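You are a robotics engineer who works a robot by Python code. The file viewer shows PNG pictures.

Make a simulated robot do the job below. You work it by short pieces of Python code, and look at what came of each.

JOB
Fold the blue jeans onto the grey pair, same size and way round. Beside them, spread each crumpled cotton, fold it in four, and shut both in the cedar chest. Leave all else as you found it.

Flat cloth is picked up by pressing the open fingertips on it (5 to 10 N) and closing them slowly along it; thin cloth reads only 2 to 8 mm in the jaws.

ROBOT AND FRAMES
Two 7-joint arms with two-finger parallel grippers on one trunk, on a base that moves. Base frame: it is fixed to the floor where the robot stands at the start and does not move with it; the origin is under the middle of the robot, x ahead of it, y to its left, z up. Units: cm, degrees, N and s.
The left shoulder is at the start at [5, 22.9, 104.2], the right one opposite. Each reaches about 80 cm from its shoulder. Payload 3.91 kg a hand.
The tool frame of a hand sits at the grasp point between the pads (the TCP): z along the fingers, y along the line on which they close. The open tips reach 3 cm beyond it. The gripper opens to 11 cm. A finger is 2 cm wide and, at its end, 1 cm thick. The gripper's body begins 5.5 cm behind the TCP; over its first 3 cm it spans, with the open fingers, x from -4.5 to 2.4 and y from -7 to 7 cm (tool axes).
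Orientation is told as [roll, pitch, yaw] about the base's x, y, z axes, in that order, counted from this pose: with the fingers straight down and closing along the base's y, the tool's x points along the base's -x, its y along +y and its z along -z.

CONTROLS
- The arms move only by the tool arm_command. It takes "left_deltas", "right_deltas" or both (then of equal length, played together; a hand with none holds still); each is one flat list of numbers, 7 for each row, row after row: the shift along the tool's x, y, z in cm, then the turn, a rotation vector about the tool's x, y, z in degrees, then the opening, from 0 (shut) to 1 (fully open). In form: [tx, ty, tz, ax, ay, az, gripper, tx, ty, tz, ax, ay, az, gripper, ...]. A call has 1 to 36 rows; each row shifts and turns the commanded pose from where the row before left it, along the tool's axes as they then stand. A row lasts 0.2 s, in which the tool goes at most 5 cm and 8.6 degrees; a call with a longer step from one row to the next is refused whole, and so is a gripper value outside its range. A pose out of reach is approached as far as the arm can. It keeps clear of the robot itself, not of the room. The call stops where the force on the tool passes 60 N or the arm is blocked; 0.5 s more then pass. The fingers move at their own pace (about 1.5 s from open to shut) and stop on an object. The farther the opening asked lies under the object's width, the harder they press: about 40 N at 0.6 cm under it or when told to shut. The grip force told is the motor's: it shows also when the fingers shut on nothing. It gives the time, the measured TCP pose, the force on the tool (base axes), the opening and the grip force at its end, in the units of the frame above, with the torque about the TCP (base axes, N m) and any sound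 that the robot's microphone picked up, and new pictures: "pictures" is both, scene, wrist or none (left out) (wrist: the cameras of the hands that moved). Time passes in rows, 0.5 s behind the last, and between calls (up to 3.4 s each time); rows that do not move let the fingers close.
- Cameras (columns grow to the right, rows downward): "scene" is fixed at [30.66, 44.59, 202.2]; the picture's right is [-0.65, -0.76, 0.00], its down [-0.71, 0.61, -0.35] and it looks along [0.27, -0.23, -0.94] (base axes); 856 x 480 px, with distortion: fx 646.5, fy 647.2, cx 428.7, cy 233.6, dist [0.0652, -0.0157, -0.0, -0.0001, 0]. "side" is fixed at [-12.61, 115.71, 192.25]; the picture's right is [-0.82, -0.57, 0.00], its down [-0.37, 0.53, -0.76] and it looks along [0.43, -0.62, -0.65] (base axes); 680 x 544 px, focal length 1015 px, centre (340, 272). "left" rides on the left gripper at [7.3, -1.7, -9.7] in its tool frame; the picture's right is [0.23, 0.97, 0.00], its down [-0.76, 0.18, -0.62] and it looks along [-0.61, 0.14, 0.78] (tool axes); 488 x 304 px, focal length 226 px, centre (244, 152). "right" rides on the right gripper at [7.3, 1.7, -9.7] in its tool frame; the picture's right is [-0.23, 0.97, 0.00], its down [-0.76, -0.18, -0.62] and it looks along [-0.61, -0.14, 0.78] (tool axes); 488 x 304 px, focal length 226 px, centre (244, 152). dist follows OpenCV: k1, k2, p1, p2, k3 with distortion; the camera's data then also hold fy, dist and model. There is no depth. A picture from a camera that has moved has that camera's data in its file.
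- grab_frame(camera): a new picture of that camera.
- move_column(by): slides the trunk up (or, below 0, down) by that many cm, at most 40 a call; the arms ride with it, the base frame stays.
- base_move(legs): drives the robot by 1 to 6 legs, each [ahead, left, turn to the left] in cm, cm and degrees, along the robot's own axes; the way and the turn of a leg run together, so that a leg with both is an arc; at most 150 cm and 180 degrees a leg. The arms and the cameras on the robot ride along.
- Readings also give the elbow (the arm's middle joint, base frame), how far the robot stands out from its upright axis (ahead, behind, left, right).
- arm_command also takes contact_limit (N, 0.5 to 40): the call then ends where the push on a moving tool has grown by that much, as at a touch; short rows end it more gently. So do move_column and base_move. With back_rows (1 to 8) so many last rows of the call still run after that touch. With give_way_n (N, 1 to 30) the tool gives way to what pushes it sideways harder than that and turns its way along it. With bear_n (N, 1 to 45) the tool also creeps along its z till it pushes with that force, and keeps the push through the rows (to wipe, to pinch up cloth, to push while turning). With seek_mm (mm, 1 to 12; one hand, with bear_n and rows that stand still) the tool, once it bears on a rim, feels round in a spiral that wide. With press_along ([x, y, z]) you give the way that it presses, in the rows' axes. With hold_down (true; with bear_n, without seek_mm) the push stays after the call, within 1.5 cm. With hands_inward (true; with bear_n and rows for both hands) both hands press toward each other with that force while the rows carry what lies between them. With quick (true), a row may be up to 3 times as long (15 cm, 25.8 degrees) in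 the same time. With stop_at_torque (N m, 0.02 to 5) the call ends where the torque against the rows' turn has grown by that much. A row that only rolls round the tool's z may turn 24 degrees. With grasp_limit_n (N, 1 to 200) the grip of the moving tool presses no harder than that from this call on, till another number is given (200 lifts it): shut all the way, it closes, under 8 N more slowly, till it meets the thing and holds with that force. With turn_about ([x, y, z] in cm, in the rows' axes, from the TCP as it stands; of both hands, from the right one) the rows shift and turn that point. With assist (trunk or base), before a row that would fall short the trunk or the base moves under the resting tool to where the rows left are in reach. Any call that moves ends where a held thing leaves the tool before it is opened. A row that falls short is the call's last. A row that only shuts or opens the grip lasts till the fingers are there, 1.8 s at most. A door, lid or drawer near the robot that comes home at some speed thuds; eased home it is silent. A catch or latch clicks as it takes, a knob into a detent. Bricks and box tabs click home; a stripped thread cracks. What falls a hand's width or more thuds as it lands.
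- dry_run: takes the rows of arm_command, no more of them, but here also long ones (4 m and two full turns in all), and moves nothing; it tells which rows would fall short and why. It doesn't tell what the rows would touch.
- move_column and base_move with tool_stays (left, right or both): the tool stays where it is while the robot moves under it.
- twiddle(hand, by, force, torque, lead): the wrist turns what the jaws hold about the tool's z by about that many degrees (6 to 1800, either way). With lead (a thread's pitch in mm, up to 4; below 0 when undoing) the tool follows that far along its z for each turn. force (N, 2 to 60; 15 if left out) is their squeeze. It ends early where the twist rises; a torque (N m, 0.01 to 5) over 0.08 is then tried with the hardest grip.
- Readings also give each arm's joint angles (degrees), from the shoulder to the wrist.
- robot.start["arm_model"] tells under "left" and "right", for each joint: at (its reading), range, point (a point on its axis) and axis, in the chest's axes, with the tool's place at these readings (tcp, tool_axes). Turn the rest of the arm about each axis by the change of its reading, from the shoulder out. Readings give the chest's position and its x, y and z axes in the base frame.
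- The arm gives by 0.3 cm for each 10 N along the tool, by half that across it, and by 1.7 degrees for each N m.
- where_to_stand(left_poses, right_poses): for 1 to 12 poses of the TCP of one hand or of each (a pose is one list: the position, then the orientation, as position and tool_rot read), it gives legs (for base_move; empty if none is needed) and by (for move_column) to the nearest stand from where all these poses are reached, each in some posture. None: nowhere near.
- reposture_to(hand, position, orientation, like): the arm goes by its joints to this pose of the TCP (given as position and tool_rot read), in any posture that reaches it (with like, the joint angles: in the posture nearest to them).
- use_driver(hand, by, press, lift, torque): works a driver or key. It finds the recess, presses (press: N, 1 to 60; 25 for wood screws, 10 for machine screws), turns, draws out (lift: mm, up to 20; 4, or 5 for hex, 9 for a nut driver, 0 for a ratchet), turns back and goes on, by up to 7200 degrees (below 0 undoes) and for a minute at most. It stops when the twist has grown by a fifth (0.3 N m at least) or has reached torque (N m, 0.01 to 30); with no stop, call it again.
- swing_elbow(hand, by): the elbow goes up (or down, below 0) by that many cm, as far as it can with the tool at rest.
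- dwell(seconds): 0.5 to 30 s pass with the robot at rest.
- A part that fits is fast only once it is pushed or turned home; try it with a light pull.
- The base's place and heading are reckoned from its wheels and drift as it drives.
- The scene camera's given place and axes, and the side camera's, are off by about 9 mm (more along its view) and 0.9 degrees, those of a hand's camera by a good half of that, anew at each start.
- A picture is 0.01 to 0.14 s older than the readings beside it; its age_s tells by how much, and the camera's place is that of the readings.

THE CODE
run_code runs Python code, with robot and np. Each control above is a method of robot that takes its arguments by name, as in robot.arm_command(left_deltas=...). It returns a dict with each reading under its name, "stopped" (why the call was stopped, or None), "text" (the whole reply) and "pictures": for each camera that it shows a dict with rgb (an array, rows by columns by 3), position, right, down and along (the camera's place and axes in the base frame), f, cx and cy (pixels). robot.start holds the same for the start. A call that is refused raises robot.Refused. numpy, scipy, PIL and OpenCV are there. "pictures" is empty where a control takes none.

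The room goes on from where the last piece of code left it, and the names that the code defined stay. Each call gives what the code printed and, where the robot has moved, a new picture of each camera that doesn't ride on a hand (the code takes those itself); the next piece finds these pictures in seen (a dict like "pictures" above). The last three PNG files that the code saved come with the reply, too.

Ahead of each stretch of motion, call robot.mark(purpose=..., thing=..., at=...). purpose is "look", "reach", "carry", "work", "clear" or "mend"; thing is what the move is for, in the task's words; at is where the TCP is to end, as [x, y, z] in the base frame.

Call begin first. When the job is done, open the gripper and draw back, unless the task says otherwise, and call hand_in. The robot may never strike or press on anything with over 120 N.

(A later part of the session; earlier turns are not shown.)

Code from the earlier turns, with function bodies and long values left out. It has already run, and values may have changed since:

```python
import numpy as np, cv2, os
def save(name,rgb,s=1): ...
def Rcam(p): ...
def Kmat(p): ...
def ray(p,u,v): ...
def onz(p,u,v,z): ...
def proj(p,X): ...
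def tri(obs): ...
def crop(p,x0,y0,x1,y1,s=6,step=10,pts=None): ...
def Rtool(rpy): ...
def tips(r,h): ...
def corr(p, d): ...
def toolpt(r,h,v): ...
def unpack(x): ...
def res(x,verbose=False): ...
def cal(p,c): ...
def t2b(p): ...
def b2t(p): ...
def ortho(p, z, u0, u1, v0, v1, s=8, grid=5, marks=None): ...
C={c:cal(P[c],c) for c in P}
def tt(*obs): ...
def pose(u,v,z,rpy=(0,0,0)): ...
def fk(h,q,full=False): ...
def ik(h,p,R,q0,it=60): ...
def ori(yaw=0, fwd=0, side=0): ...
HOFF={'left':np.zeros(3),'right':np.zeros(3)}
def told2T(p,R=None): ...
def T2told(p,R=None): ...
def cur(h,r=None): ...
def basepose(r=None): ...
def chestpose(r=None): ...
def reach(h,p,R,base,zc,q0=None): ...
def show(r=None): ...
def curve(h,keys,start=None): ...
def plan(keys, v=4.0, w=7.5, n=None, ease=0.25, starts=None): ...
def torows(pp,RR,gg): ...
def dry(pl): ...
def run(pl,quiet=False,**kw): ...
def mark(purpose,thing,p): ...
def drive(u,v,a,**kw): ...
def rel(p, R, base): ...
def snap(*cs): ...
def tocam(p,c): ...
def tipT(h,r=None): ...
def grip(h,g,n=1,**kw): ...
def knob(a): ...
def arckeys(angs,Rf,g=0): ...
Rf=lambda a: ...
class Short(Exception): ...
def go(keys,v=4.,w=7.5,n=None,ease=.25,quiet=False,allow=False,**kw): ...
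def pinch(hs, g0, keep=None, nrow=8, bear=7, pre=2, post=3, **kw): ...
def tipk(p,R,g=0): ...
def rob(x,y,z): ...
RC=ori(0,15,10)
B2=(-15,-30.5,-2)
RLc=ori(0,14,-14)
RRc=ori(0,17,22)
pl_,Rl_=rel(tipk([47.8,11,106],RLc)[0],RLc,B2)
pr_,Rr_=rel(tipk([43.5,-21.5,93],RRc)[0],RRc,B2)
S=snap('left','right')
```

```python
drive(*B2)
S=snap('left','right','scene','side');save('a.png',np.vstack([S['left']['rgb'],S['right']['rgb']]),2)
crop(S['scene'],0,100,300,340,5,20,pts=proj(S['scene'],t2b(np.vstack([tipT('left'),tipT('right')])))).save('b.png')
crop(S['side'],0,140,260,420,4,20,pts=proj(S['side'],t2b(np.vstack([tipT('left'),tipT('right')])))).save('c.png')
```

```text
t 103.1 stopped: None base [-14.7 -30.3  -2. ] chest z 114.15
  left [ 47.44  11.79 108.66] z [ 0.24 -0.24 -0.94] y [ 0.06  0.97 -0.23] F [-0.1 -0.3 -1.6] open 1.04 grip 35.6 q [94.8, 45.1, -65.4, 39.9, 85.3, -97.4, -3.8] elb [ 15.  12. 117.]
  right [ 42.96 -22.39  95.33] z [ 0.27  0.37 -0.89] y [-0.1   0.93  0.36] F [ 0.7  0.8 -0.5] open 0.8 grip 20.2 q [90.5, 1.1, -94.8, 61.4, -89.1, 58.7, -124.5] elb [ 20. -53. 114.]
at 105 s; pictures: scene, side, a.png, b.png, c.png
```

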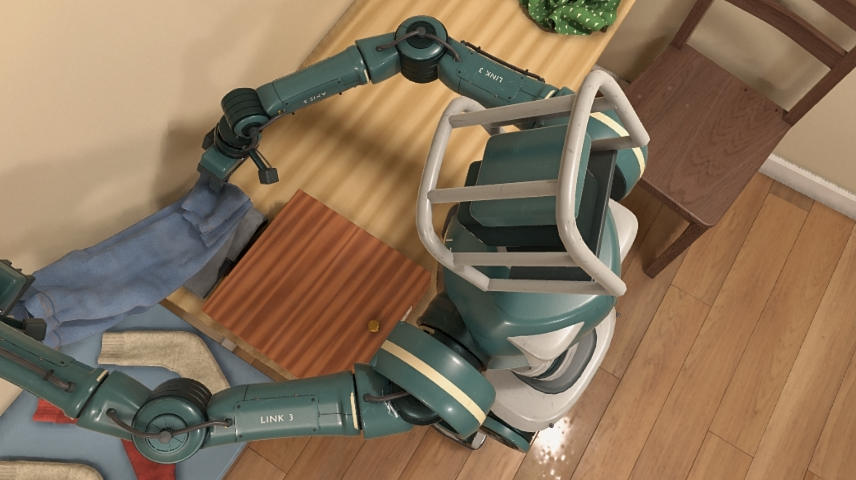

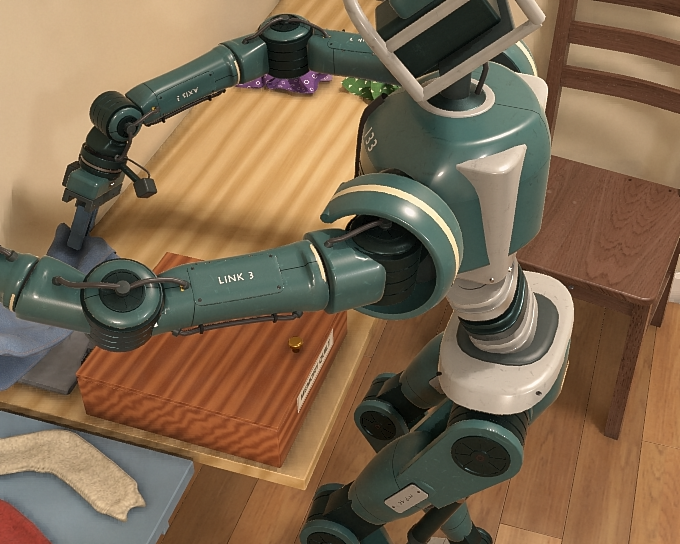

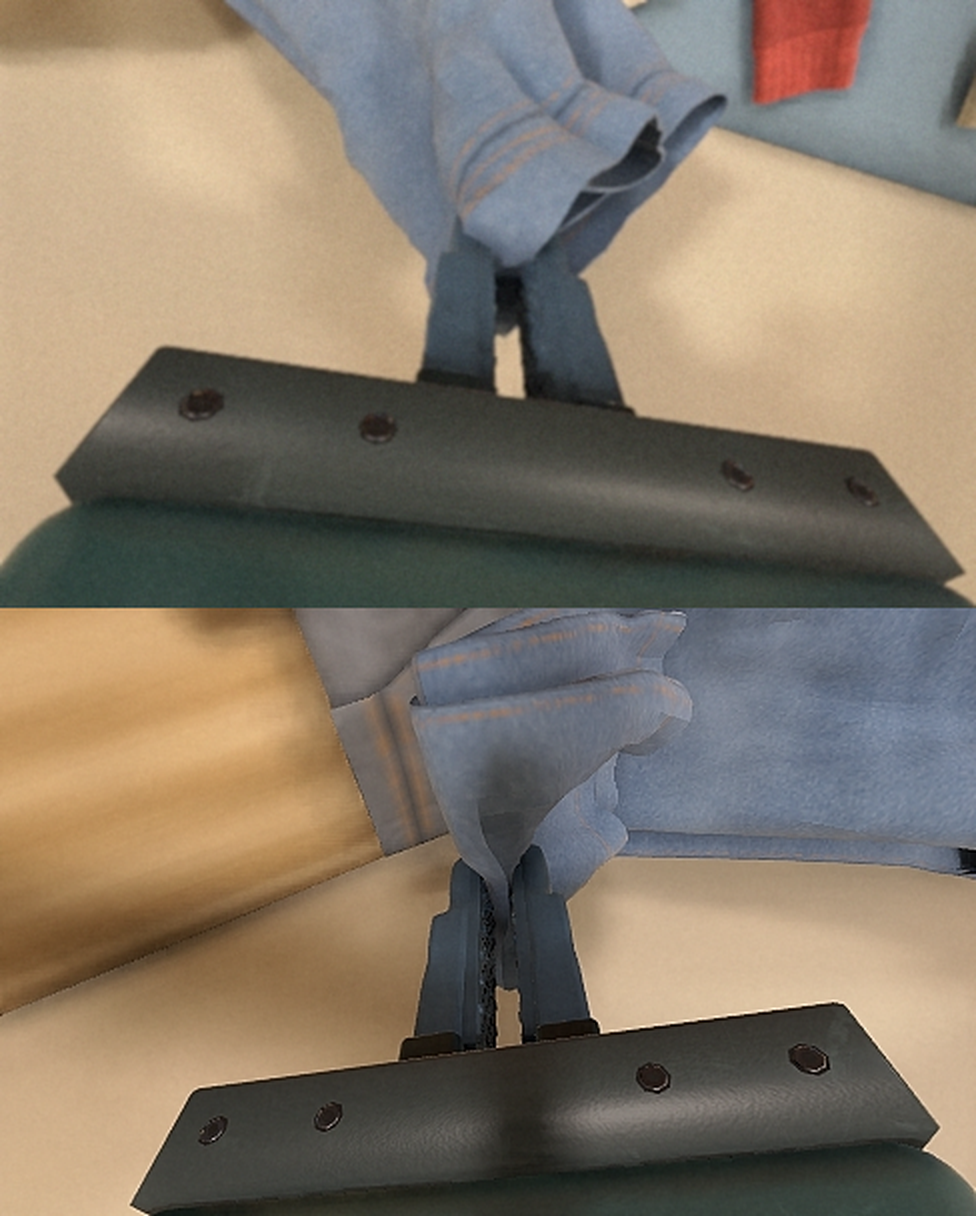

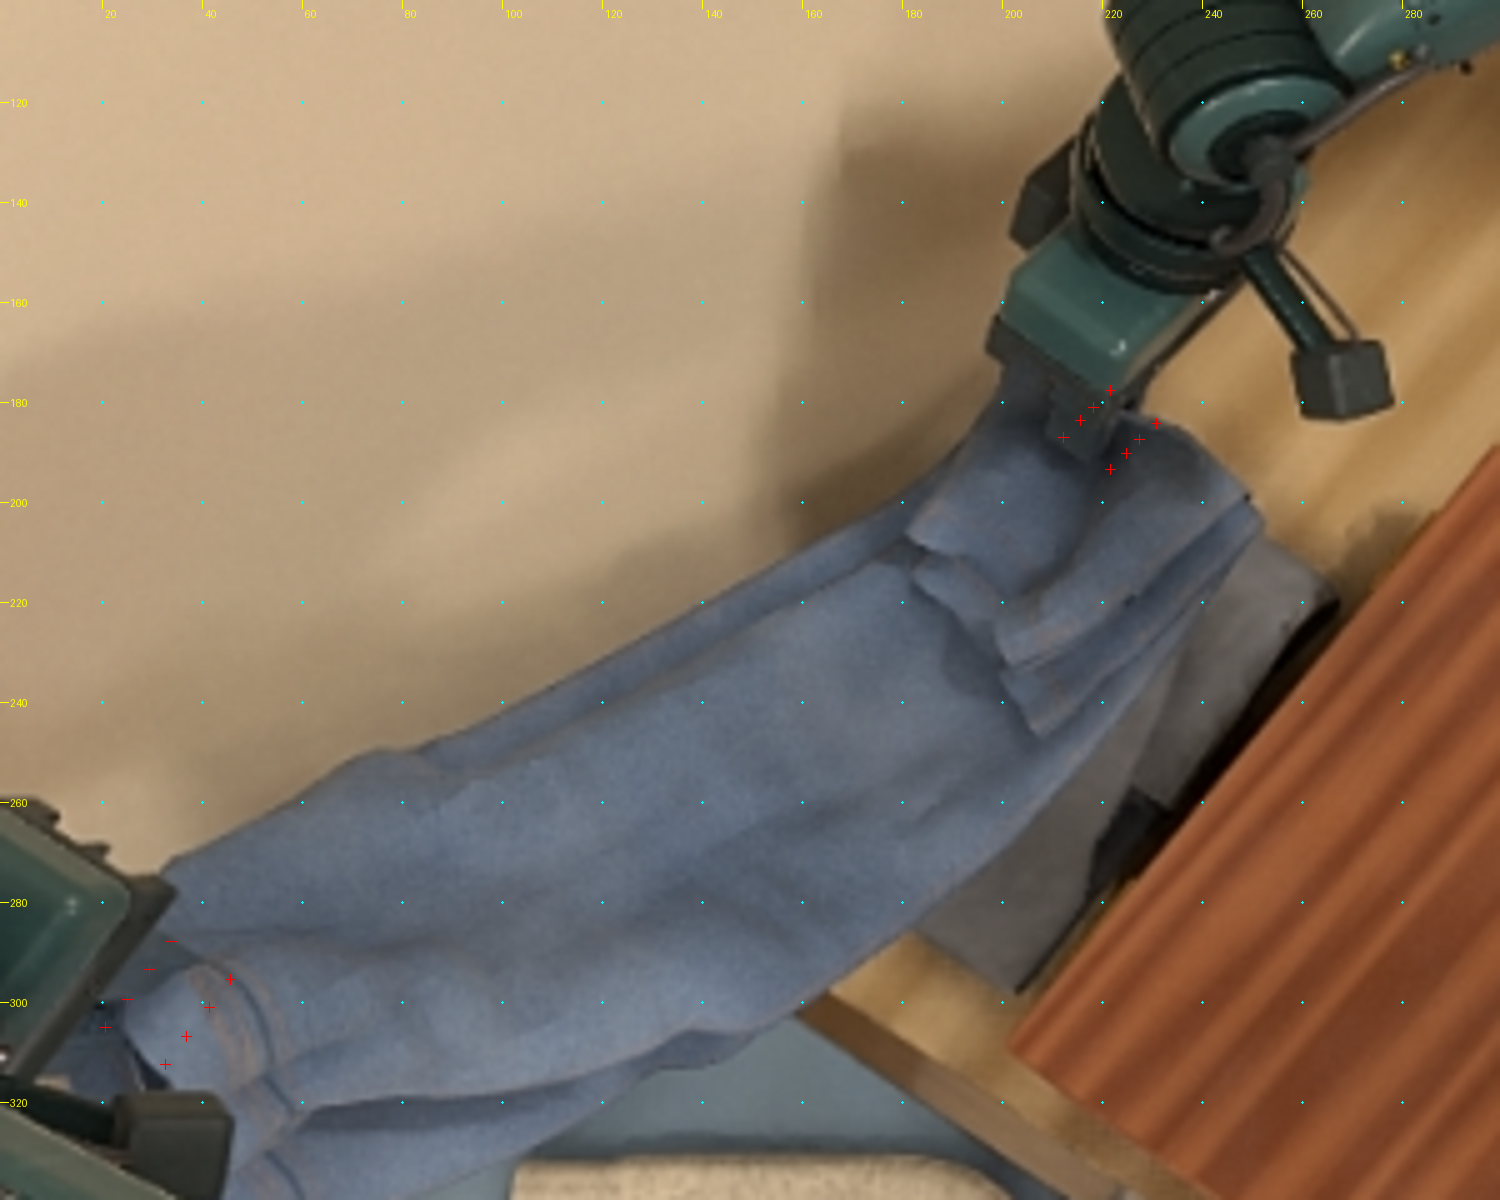

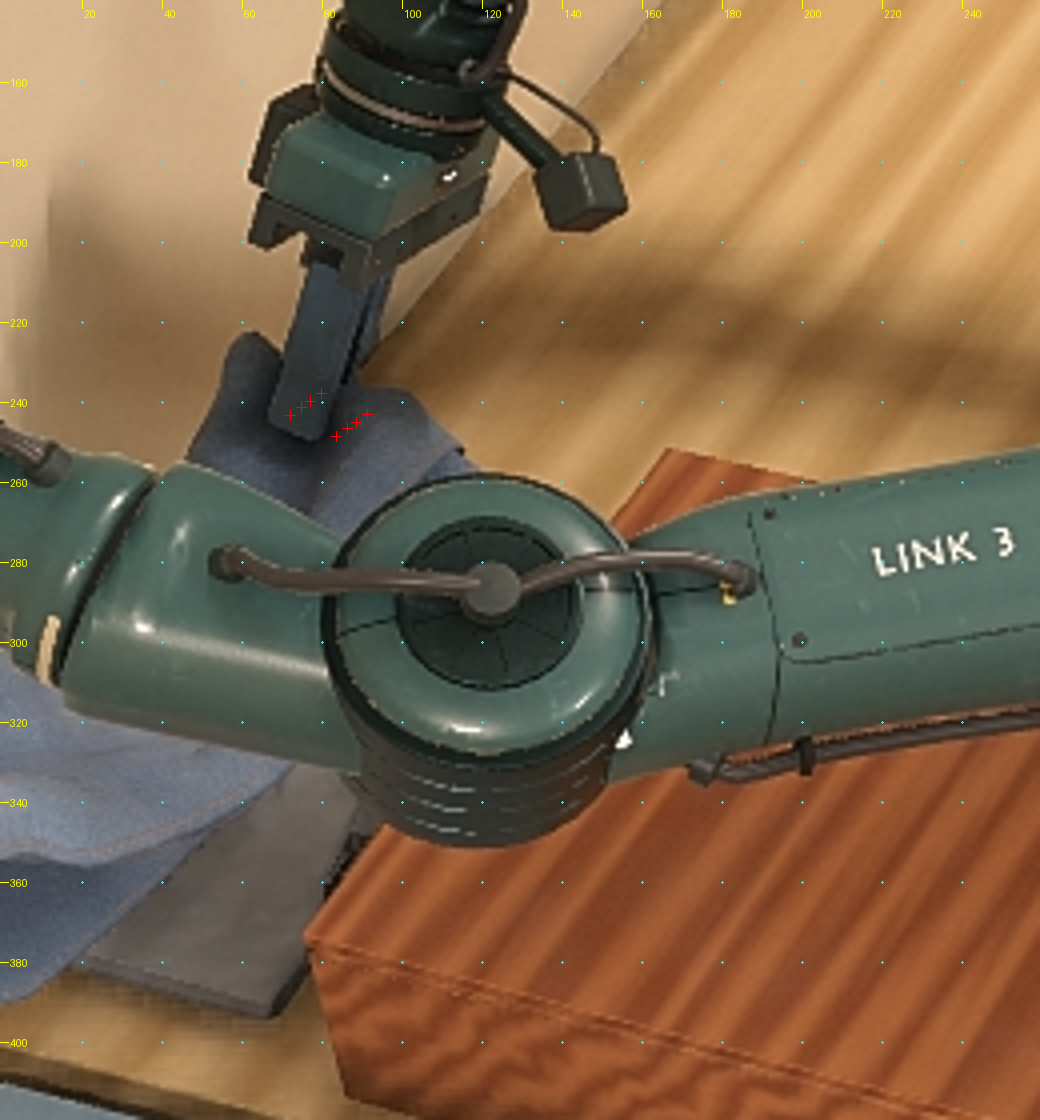

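```python
pred=tipT('right')[[1,3]].mean(0)
Xr,e=tri([(S['scene'],213.5,189.5),(S['side'],73,247.3)]);print('tip seen',b2t(Xr).round(2),e,'reckoned',pred.round(2))
q=S['right']
print('grey waist corners by right cam',[b2t(onz(q,*uv,79.7)).round(2) for uv in[(166,50.5),(192,123.5)]],'by scene',[b2t(onz(C['scene'],*uv,79.7)).round(2) for uv in[(249,204),(209,177.5)]])
print('hip upper',tt((S['scene'],128,309),(S['side'],22,355)),'hip lower',tt((S['scene'],145,312),(S['side'],5,389)))
print('cuff fold near corners',tt((S['scene'],249.5,198.5),(S['side'],115,252)),'far',tt((S['scene'],201,174),(S['side'],61,222)))
print('grey height',tt((C['scene'],209,177.5),(C['side'],51,282)),tt((C['scene'],249,204),(C['side'],103,293)))
```

```text
tip seen [ 44.42 -19.82  92.82] [0.02, 0.02] reckoned [ 43.62 -19.97  93.17]
grey waist corners by right cam [array([ 43.17, -24.1 ,  79.7 ]), array([ 53.18, -24.7 ,  79.7 ])] by scene [array([ 43.34, -23.73,  79.7 ]), array([ 53.79, -24.05,  79.7 ])]
hip upper (array([39.4,  4.8, 95.4]), [1.46, 1.46]) hip lower (array([42.9,  4.3, 86.2]), [0.11, 0.11])
cuff fold near corners (array([ 38.6, -22.2,  91.4]), [0.09, 0.09]) far (array([ 45.8, -20.1,  97.2]), [0.01, 0.01])
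grey height (array([ 53.7, -24.1,  79.7]), [0.08, 0.08]) (array([ 43.3, -23.6,  80.4]), [0.21, 0.21])
at 105 s; pictures: none, as the robot has not moved
```

```python
HOFF['right']=np.array([.6,-.4,0.]);HOFF['left']=np.array([.6,-.4,0.])
go({'left':[tipk([43.5,10.8,102.5],ori(0,12,-14)),tipk([45.5,10,98],ori(0,13,-14)),tipk([49.2,8.5,94],ori(0,14,-14))],
    'right':[tipk([43.6,-20.7,87.5],ori(0,16,22)),tipk([44.2,-20.7,84.3],ori(0,16,22)),tipk([45,-20.7,82.2],ori(0,16,24))]},v=1.8)
S=snap('left','right','scene','side');save('a.png',np.vstack([S['left']['rgb'],S['right']['rgb']]),2)
GREY=[(38.8,-3.4),(52.5,-3.9),(54.7,-10),(54.3,-24.3),(43.8,-24),(38.6,-23.2)]
ortho(S['scene'],80.5,30,62,-34,20,24,grid=2,marks=GREY).save('b.png')
crop(S['side'],0,180,220,420,4,20).save('c.png')
```

```text
t 108.7 stopped: None base [-14.7 -30.3  -2. ] chest z 114.13
  left [48.51  9.12 96.9 ] z [ 0.23 -0.24 -0.94] y [ 0.06  0.97 -0.23] F [-0.2 -0.  -0.8] open 1.04 grip 36.2 q [78.7, 48.1, -63.7, 51.7, 85.9, -84.7, 1.5] elb [ 14.  14. 111.]
  right [ 44.19 -22.04  84.93] z [ 0.26  0.41 -0.88] y [-0.11  0.91  0.39] F [-0.1 -0.5  0.7] open 0.8 grip 20.0 q [79.1, -1.6, -97.4, 52.7, -91.5, 49.3, -131.6] elb [ 20. -52. 108.]
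  left joints allow a turn about the tool's z of [170.0, -170.0]
  right joints allow a turn about the tool's z of [300.0, -40.0]
at 109 s; pictures: scene, side, a.png, b.png, c.png
```

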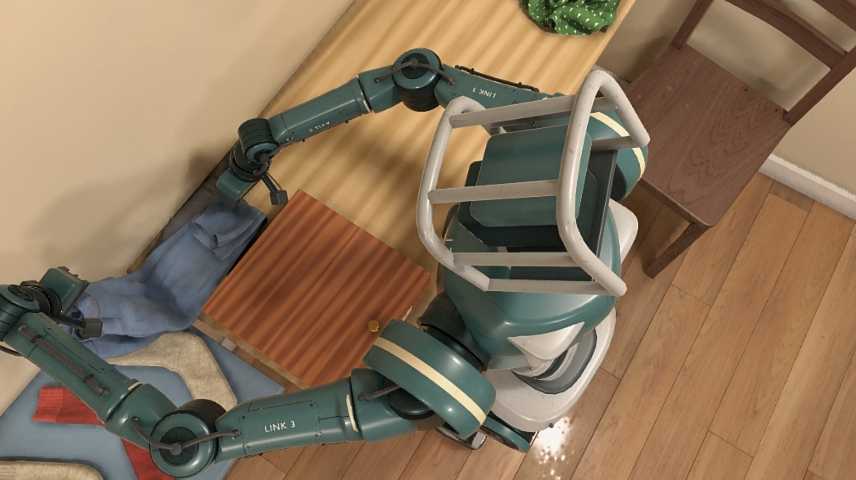

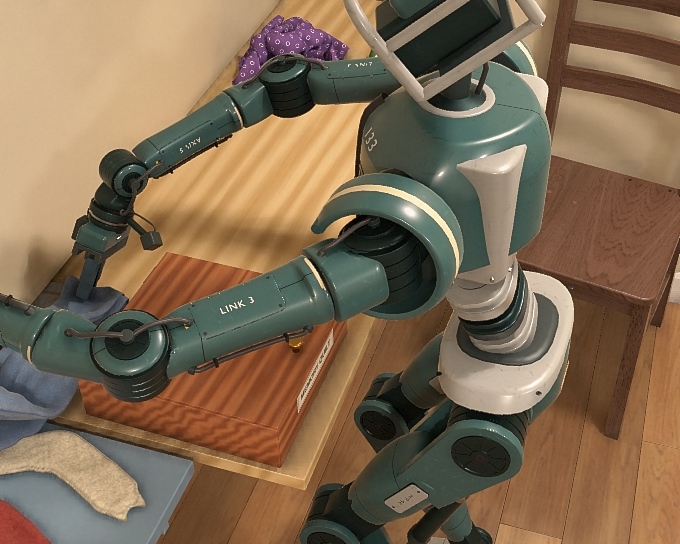

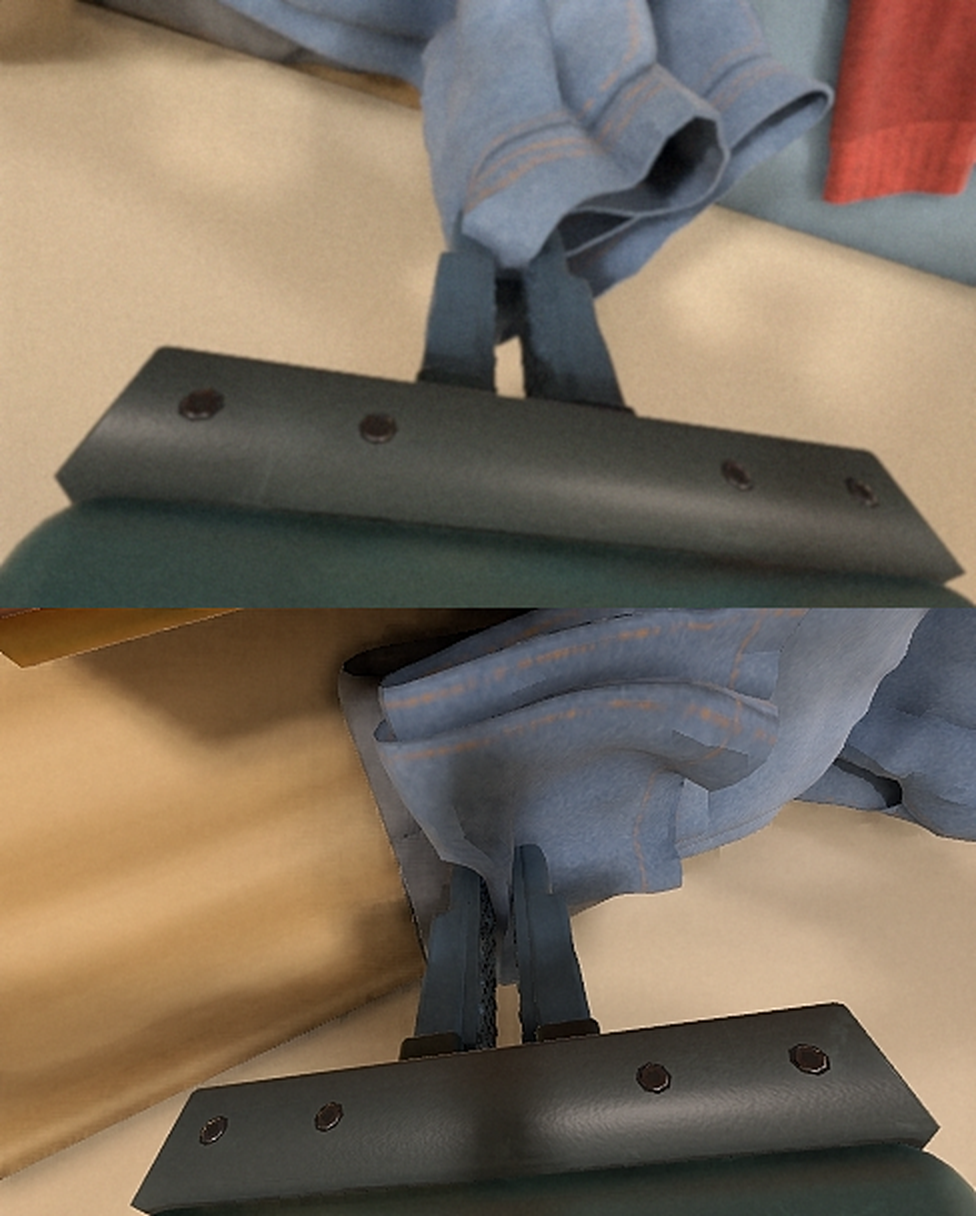

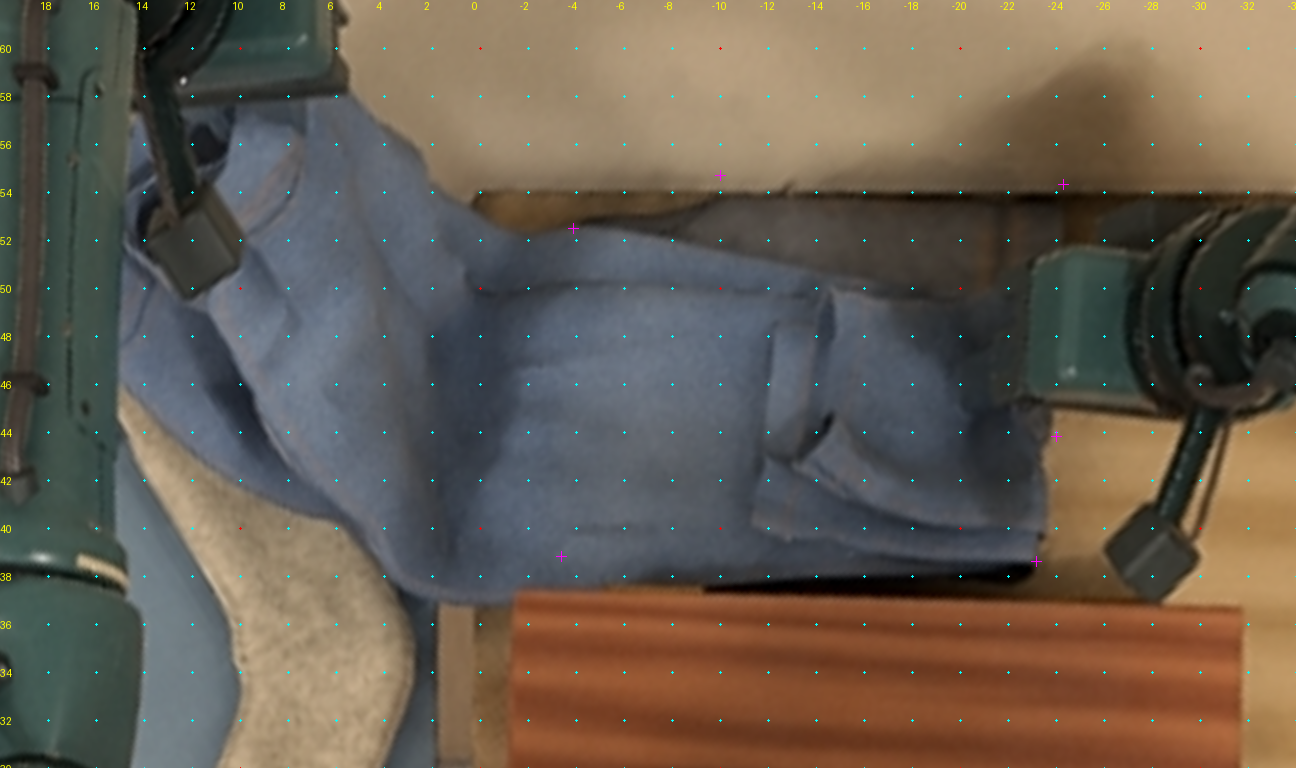

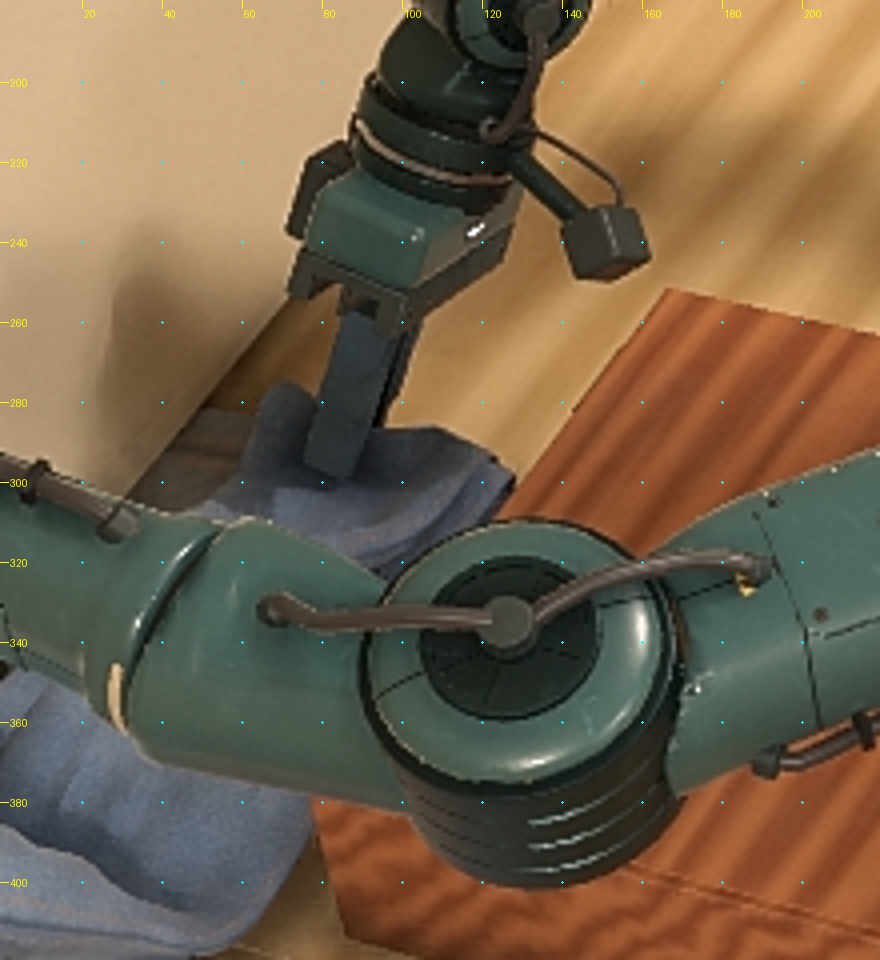

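```python
mark('clear','blue jeans, cuff fold',[34,-44,96])
go({'right':[tipk([45,-21,82.8],ori(0,16,24),.22),tipk([44.6,-23,85.5],ori(0,16,22),.3),tipk([41,-31,91],ori(0,12,14),.36),tipk([35,-45,93],ori(0,8,5),.4)]},v=2.6,grasp_limit_n=200)
S=snap('scene');ortho(S['scene'],80.5,30,62,-34,20,24,grid=2,marks=GREY).save('a.png')
mark('work','blue jeans, waist folded over',[48.6,-22,87.5])
go({'left':[tipk([49.3,2.5,97],ori(0,14,-6)),tipk([49.3,-4.5,97.5],ori(0,14,3)),tipk([49.3,-12,94.5],ori(0,15,14)),tipk([49.3,-17.3,89.5],ori(0,16,24)),tipk([49.3,-20.5,85.3],ori(0,17,32))]},v=2.2)
S=snap('left','scene','side');save('c.png',S['left']['rgb'],2)
ortho(S['scene'],82,30,62,-34,10,24,grid=2,marks=GREY).save('b.png')
```

```text
t 112.1 stopped: None base [-14.7 -30.3  -2. ] chest z 114.09
  left [48.51  9.16 96.89] z [ 0.23 -0.24 -0.94] y [ 0.06  0.97 -0.23] F [-0.3 -0.  -1. ] open 1.04 grip 36.3 q [79.7, 48.4, -66.0, 51.7, 87.4, -83.9, 1.6] elb [ 14.  14. 111.]
  right [ 34.68 -45.2   95.97] z [ 0.13  0.09 -0.99] y [-0.02  1.    0.09] F [0.3 0.6 0.1] open 4.32 grip 0.0 q [99.2, 36.2, -101.0, 98.4, -87.5, 75.1, -121.2] elb [ 14. -71. 118.]
  right joints allow a turn about the tool's z of [290.0, -50.0]
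t 117.2 stopped: None base [-14.7 -30.3  -2. ] chest z 114.16
  left [ 48.47 -22.06  87.98] z [ 0.25  0.52 -0.82] y [-0.15  0.85  0.5 ] F [-0.2  0.4 -0.3] open 1.04 grip 35.8 q [79.4, -1.5, -92.2, 42.1, 51.4, -94.3, 52.6] elb [ 21. -11. 108.]
  right [ 34.71 -45.22  95.93] z [ 0.13  0.09 -0.99] y [-0.02  1.    0.09] F [0.4 0.1 0.2] open 4.32 grip 0.1 q [99.1, 36.2, -101.1, 98.3, -87.5, 75.1, -121.2] elb [ 14. -71. 118.]
  left joints allow a turn about the tool's z of [230.0, -130.0]
at 117 s; pictures: scene, side, a.png, c.png, b.png
```

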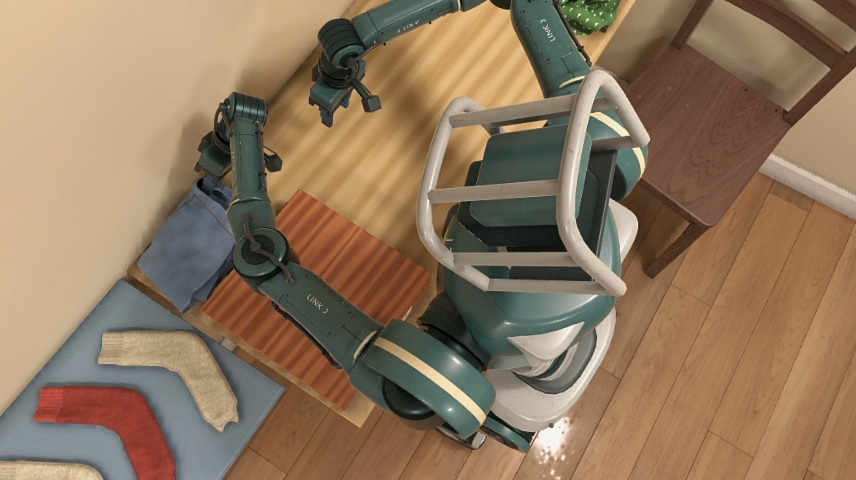

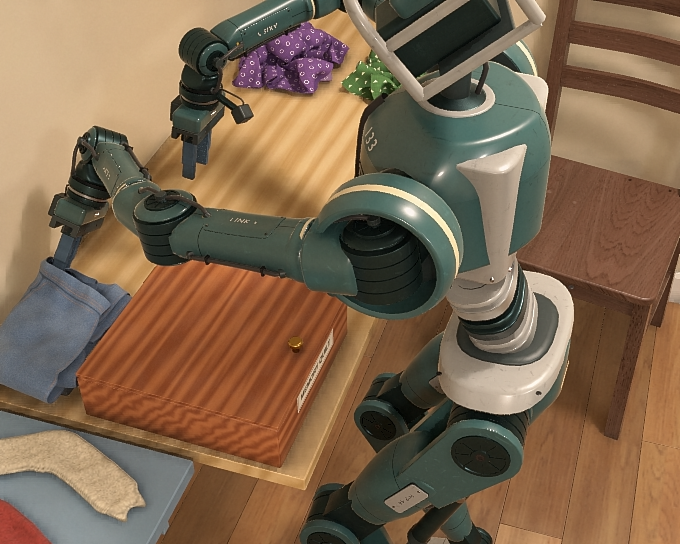

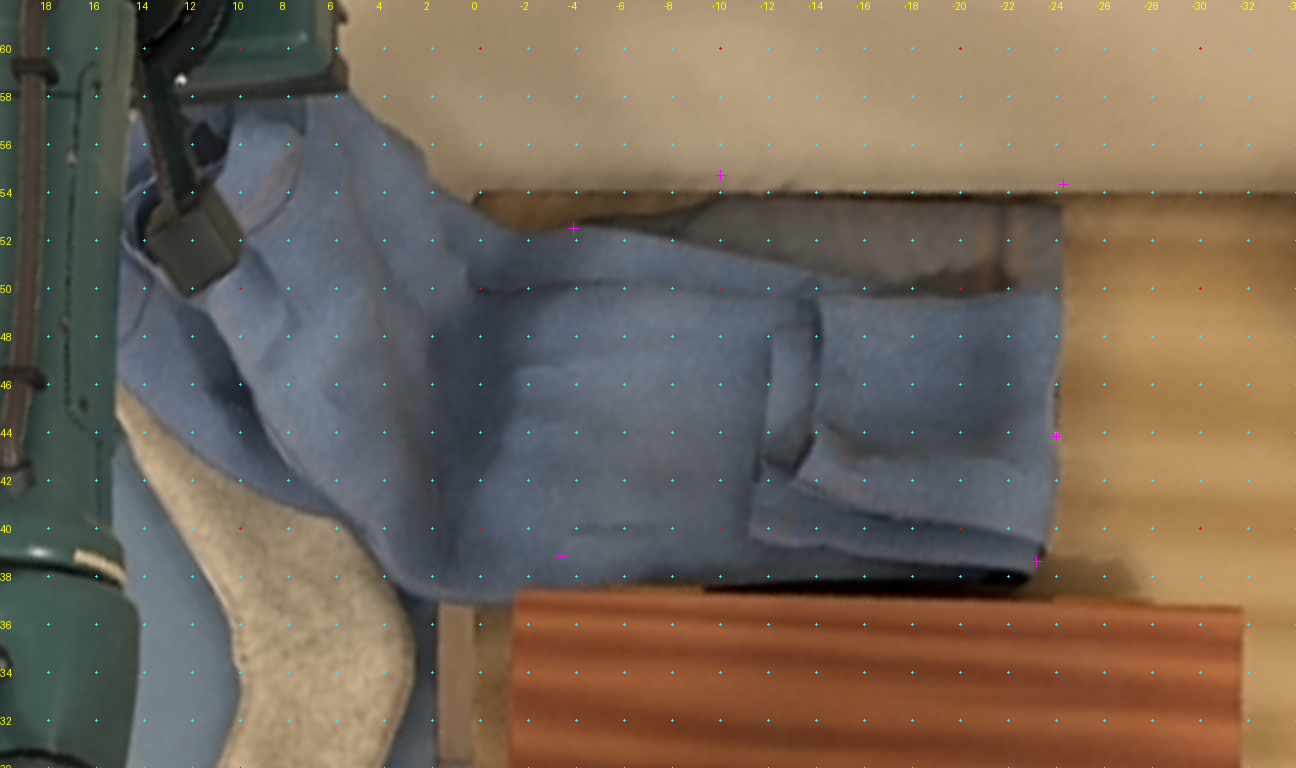

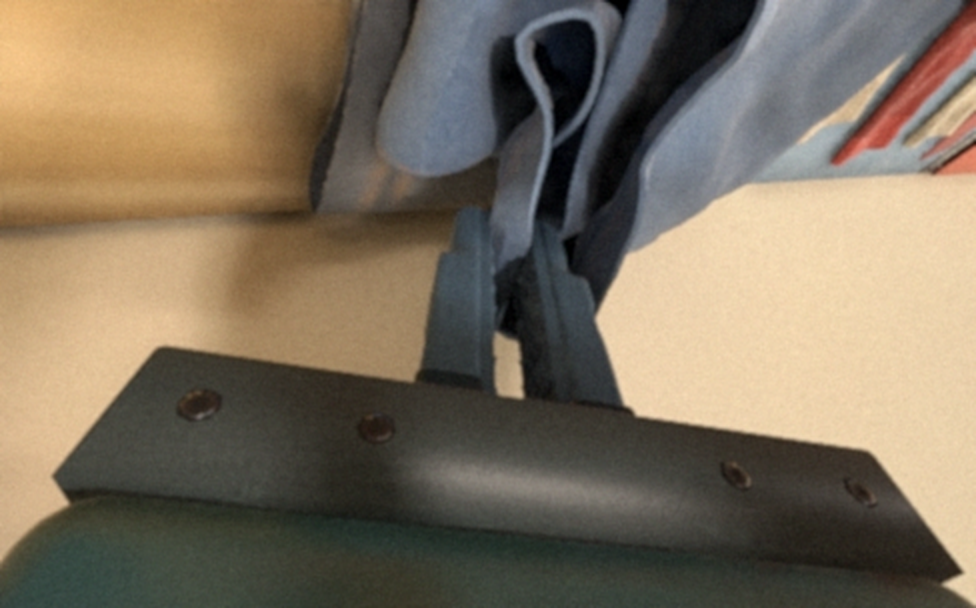

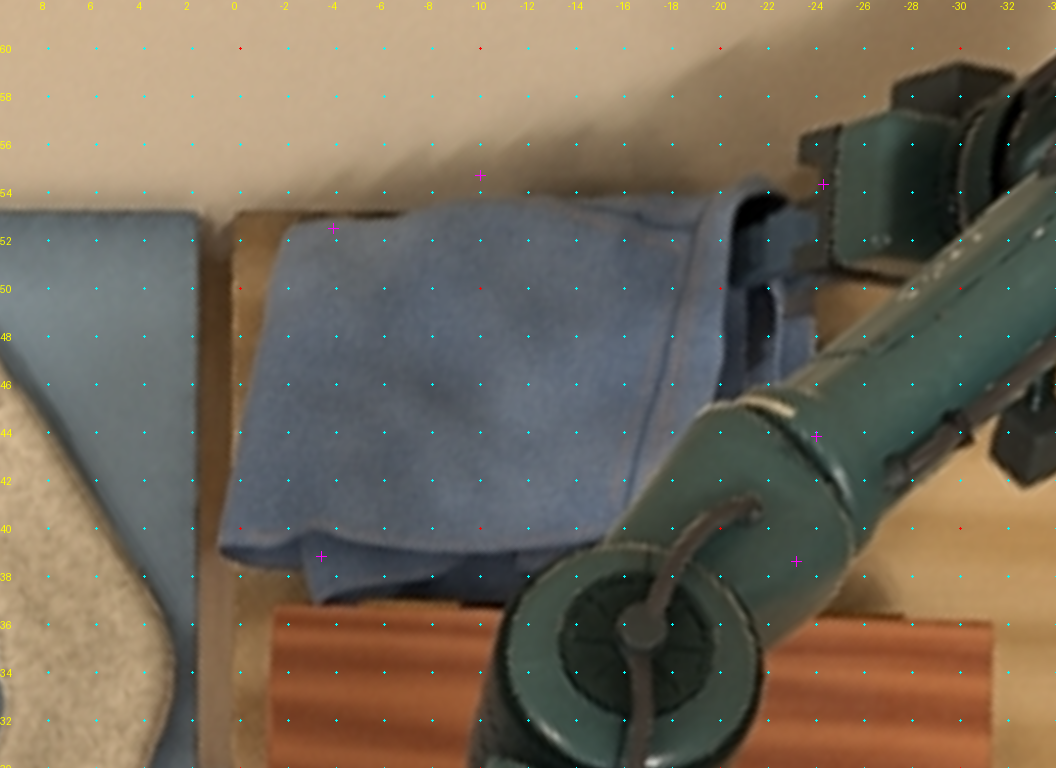

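```python
crop(S['side'],0,230,170,420,7,10).save('a.png')
crop(S['scene'],120,150,280,330,7,10).save('b.png')
im=S['left']['rgb'].astype(float);im=(255*(im/255)**.7).astype(np.uint8)
crop(im,150,0,400,190,6,10).save('c.png')
```

```text
at 117 s; pictures: a.png, b.png, c.png
```

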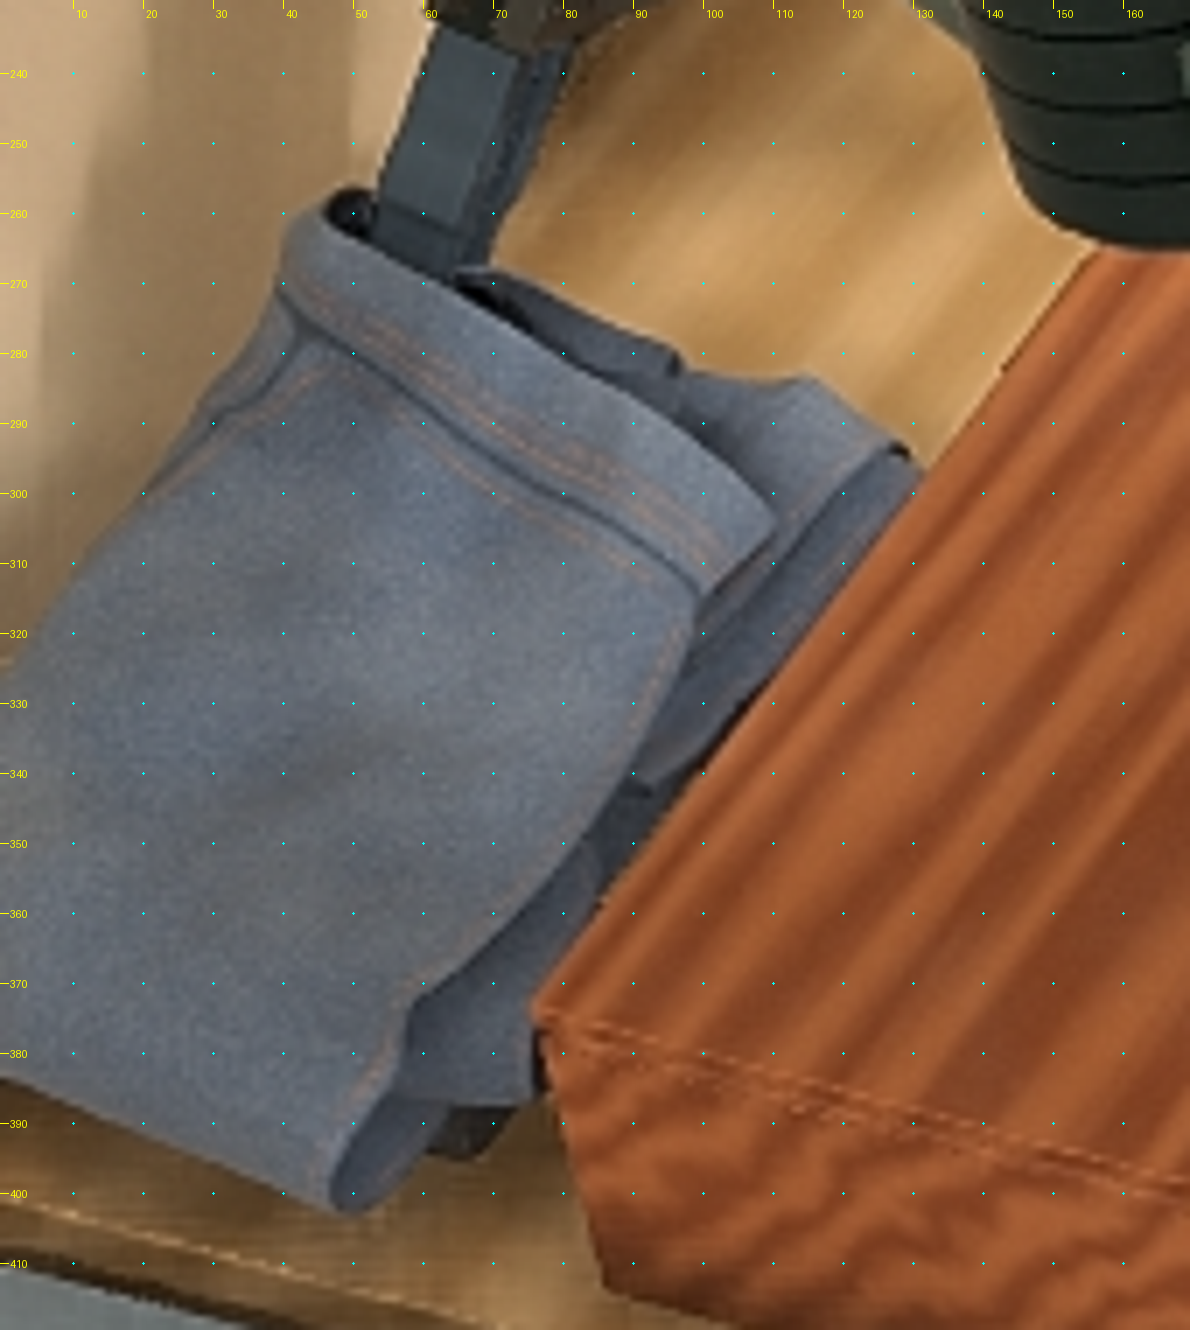

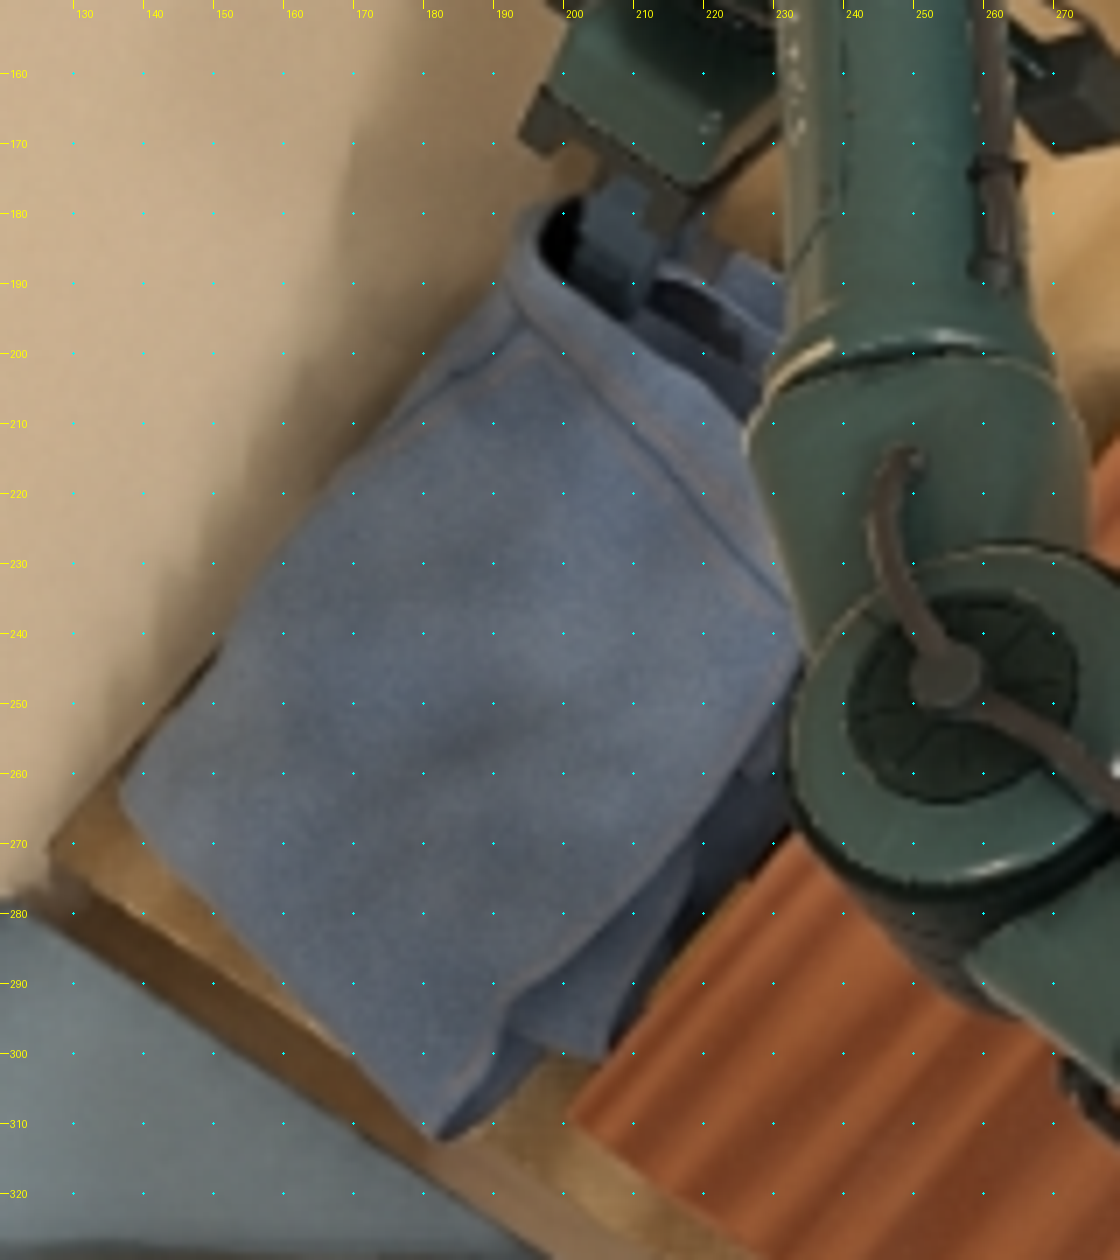

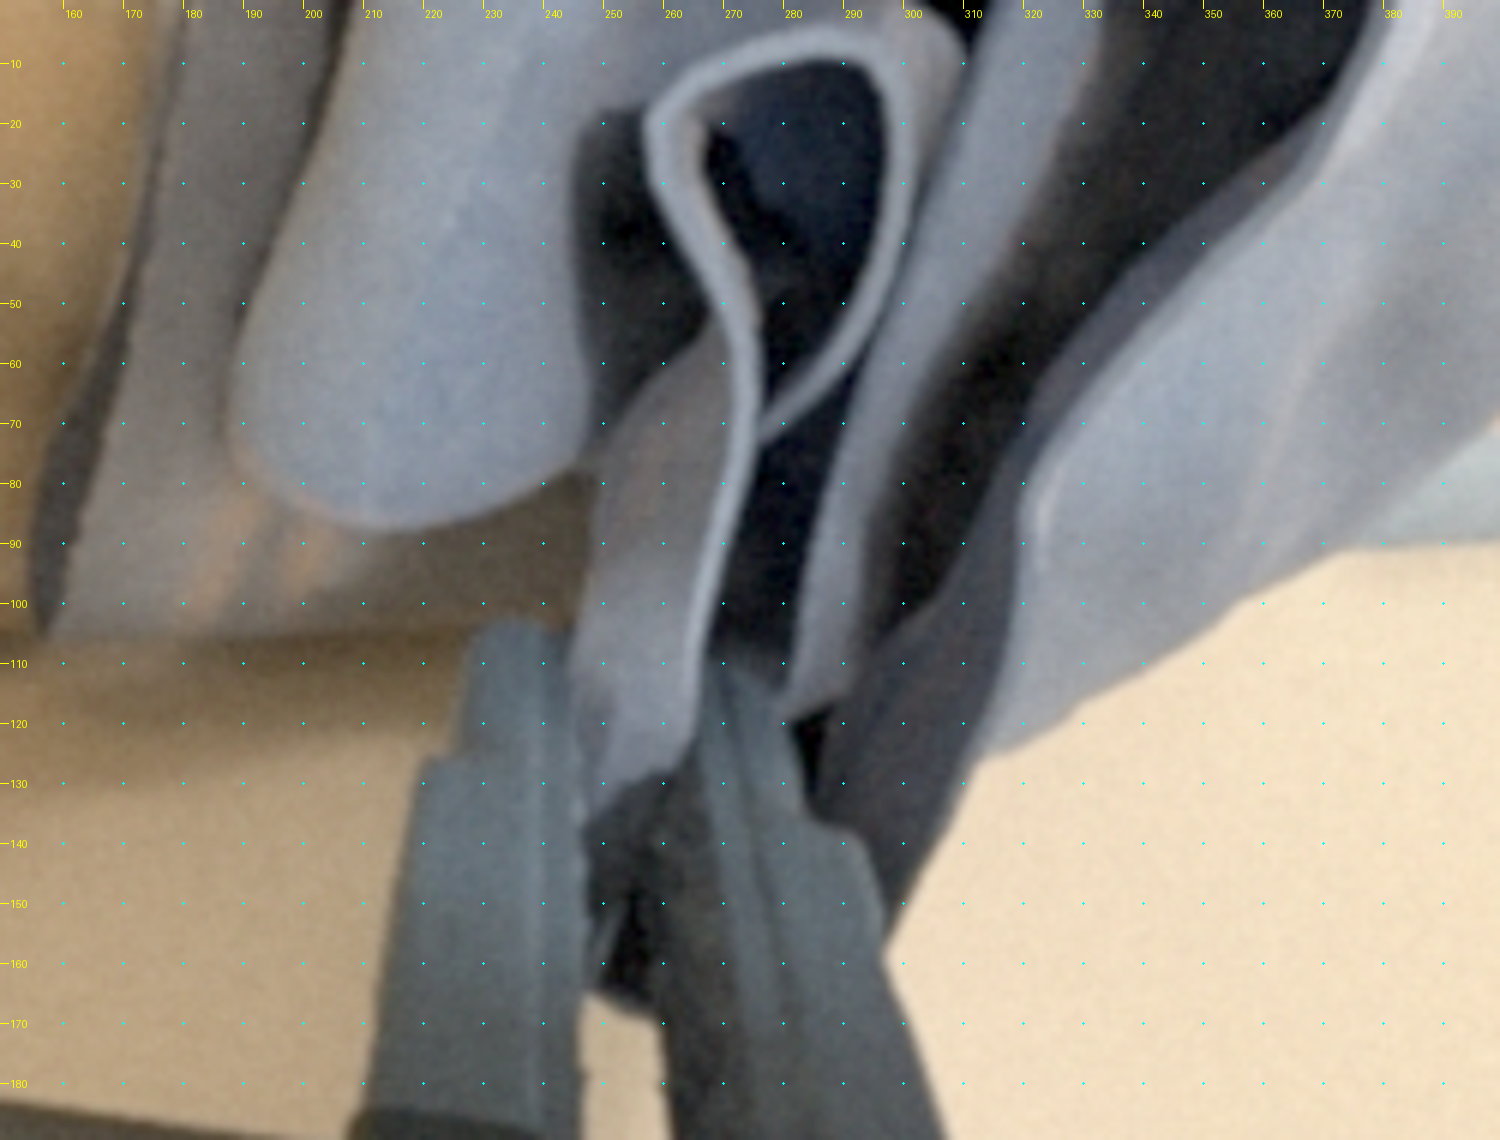

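```python
mark('clear','blue jeans, waistband',[44,-27,93])
go({'left':[tipk([49.2,-20.9,85.0],ori(0,17,33),.22),tipk([48.8,-24,85.6],ori(0,17,32),.26),tipk([47.5,-27,88],ori(0,16,24),.28),tipk([45,-25,91.5],ori(0,12,8),.28)]},v=1.6,w=5)
S=snap('left','scene','side')
crop(S['side'],0,230,170,420,7,10).save('a.png')
ortho(S['scene'],82,30,62,-34,10,24,grid=2,marks=GREY).save('b.png')
save('c.png',S['left']['rgb'],3)
```

```text
t 120.4 stopped: None base [-14.7 -30.3  -2. ] chest z 114.22
  left [ 44.37 -25.52  94.28] z [ 0.21  0.14 -0.97] y [-0.04  0.99  0.14] F [ 0.1 -0.1  0. ] open 2.98 grip 0.1 q [81.5, 12.3, -78.5, 67.8, 63.8, -95.8, 56.3] elb [ 22.  -4. 110.]
  right [ 34.72 -45.25  95.89] z [ 0.13  0.09 -0.99] y [-0.02  1.    0.09] F [0.1 0.3 0.2] open 4.32 grip 0.2 q [99.0, 36.2, -101.1, 98.3, -87.6, 75.0, -121.2] elb [ 14. -71. 118.]
  left joints allow a turn about the tool's z of [230.0, -150.0]
at 120 s; pictures: scene, side, a.png, b.png, c.png
```

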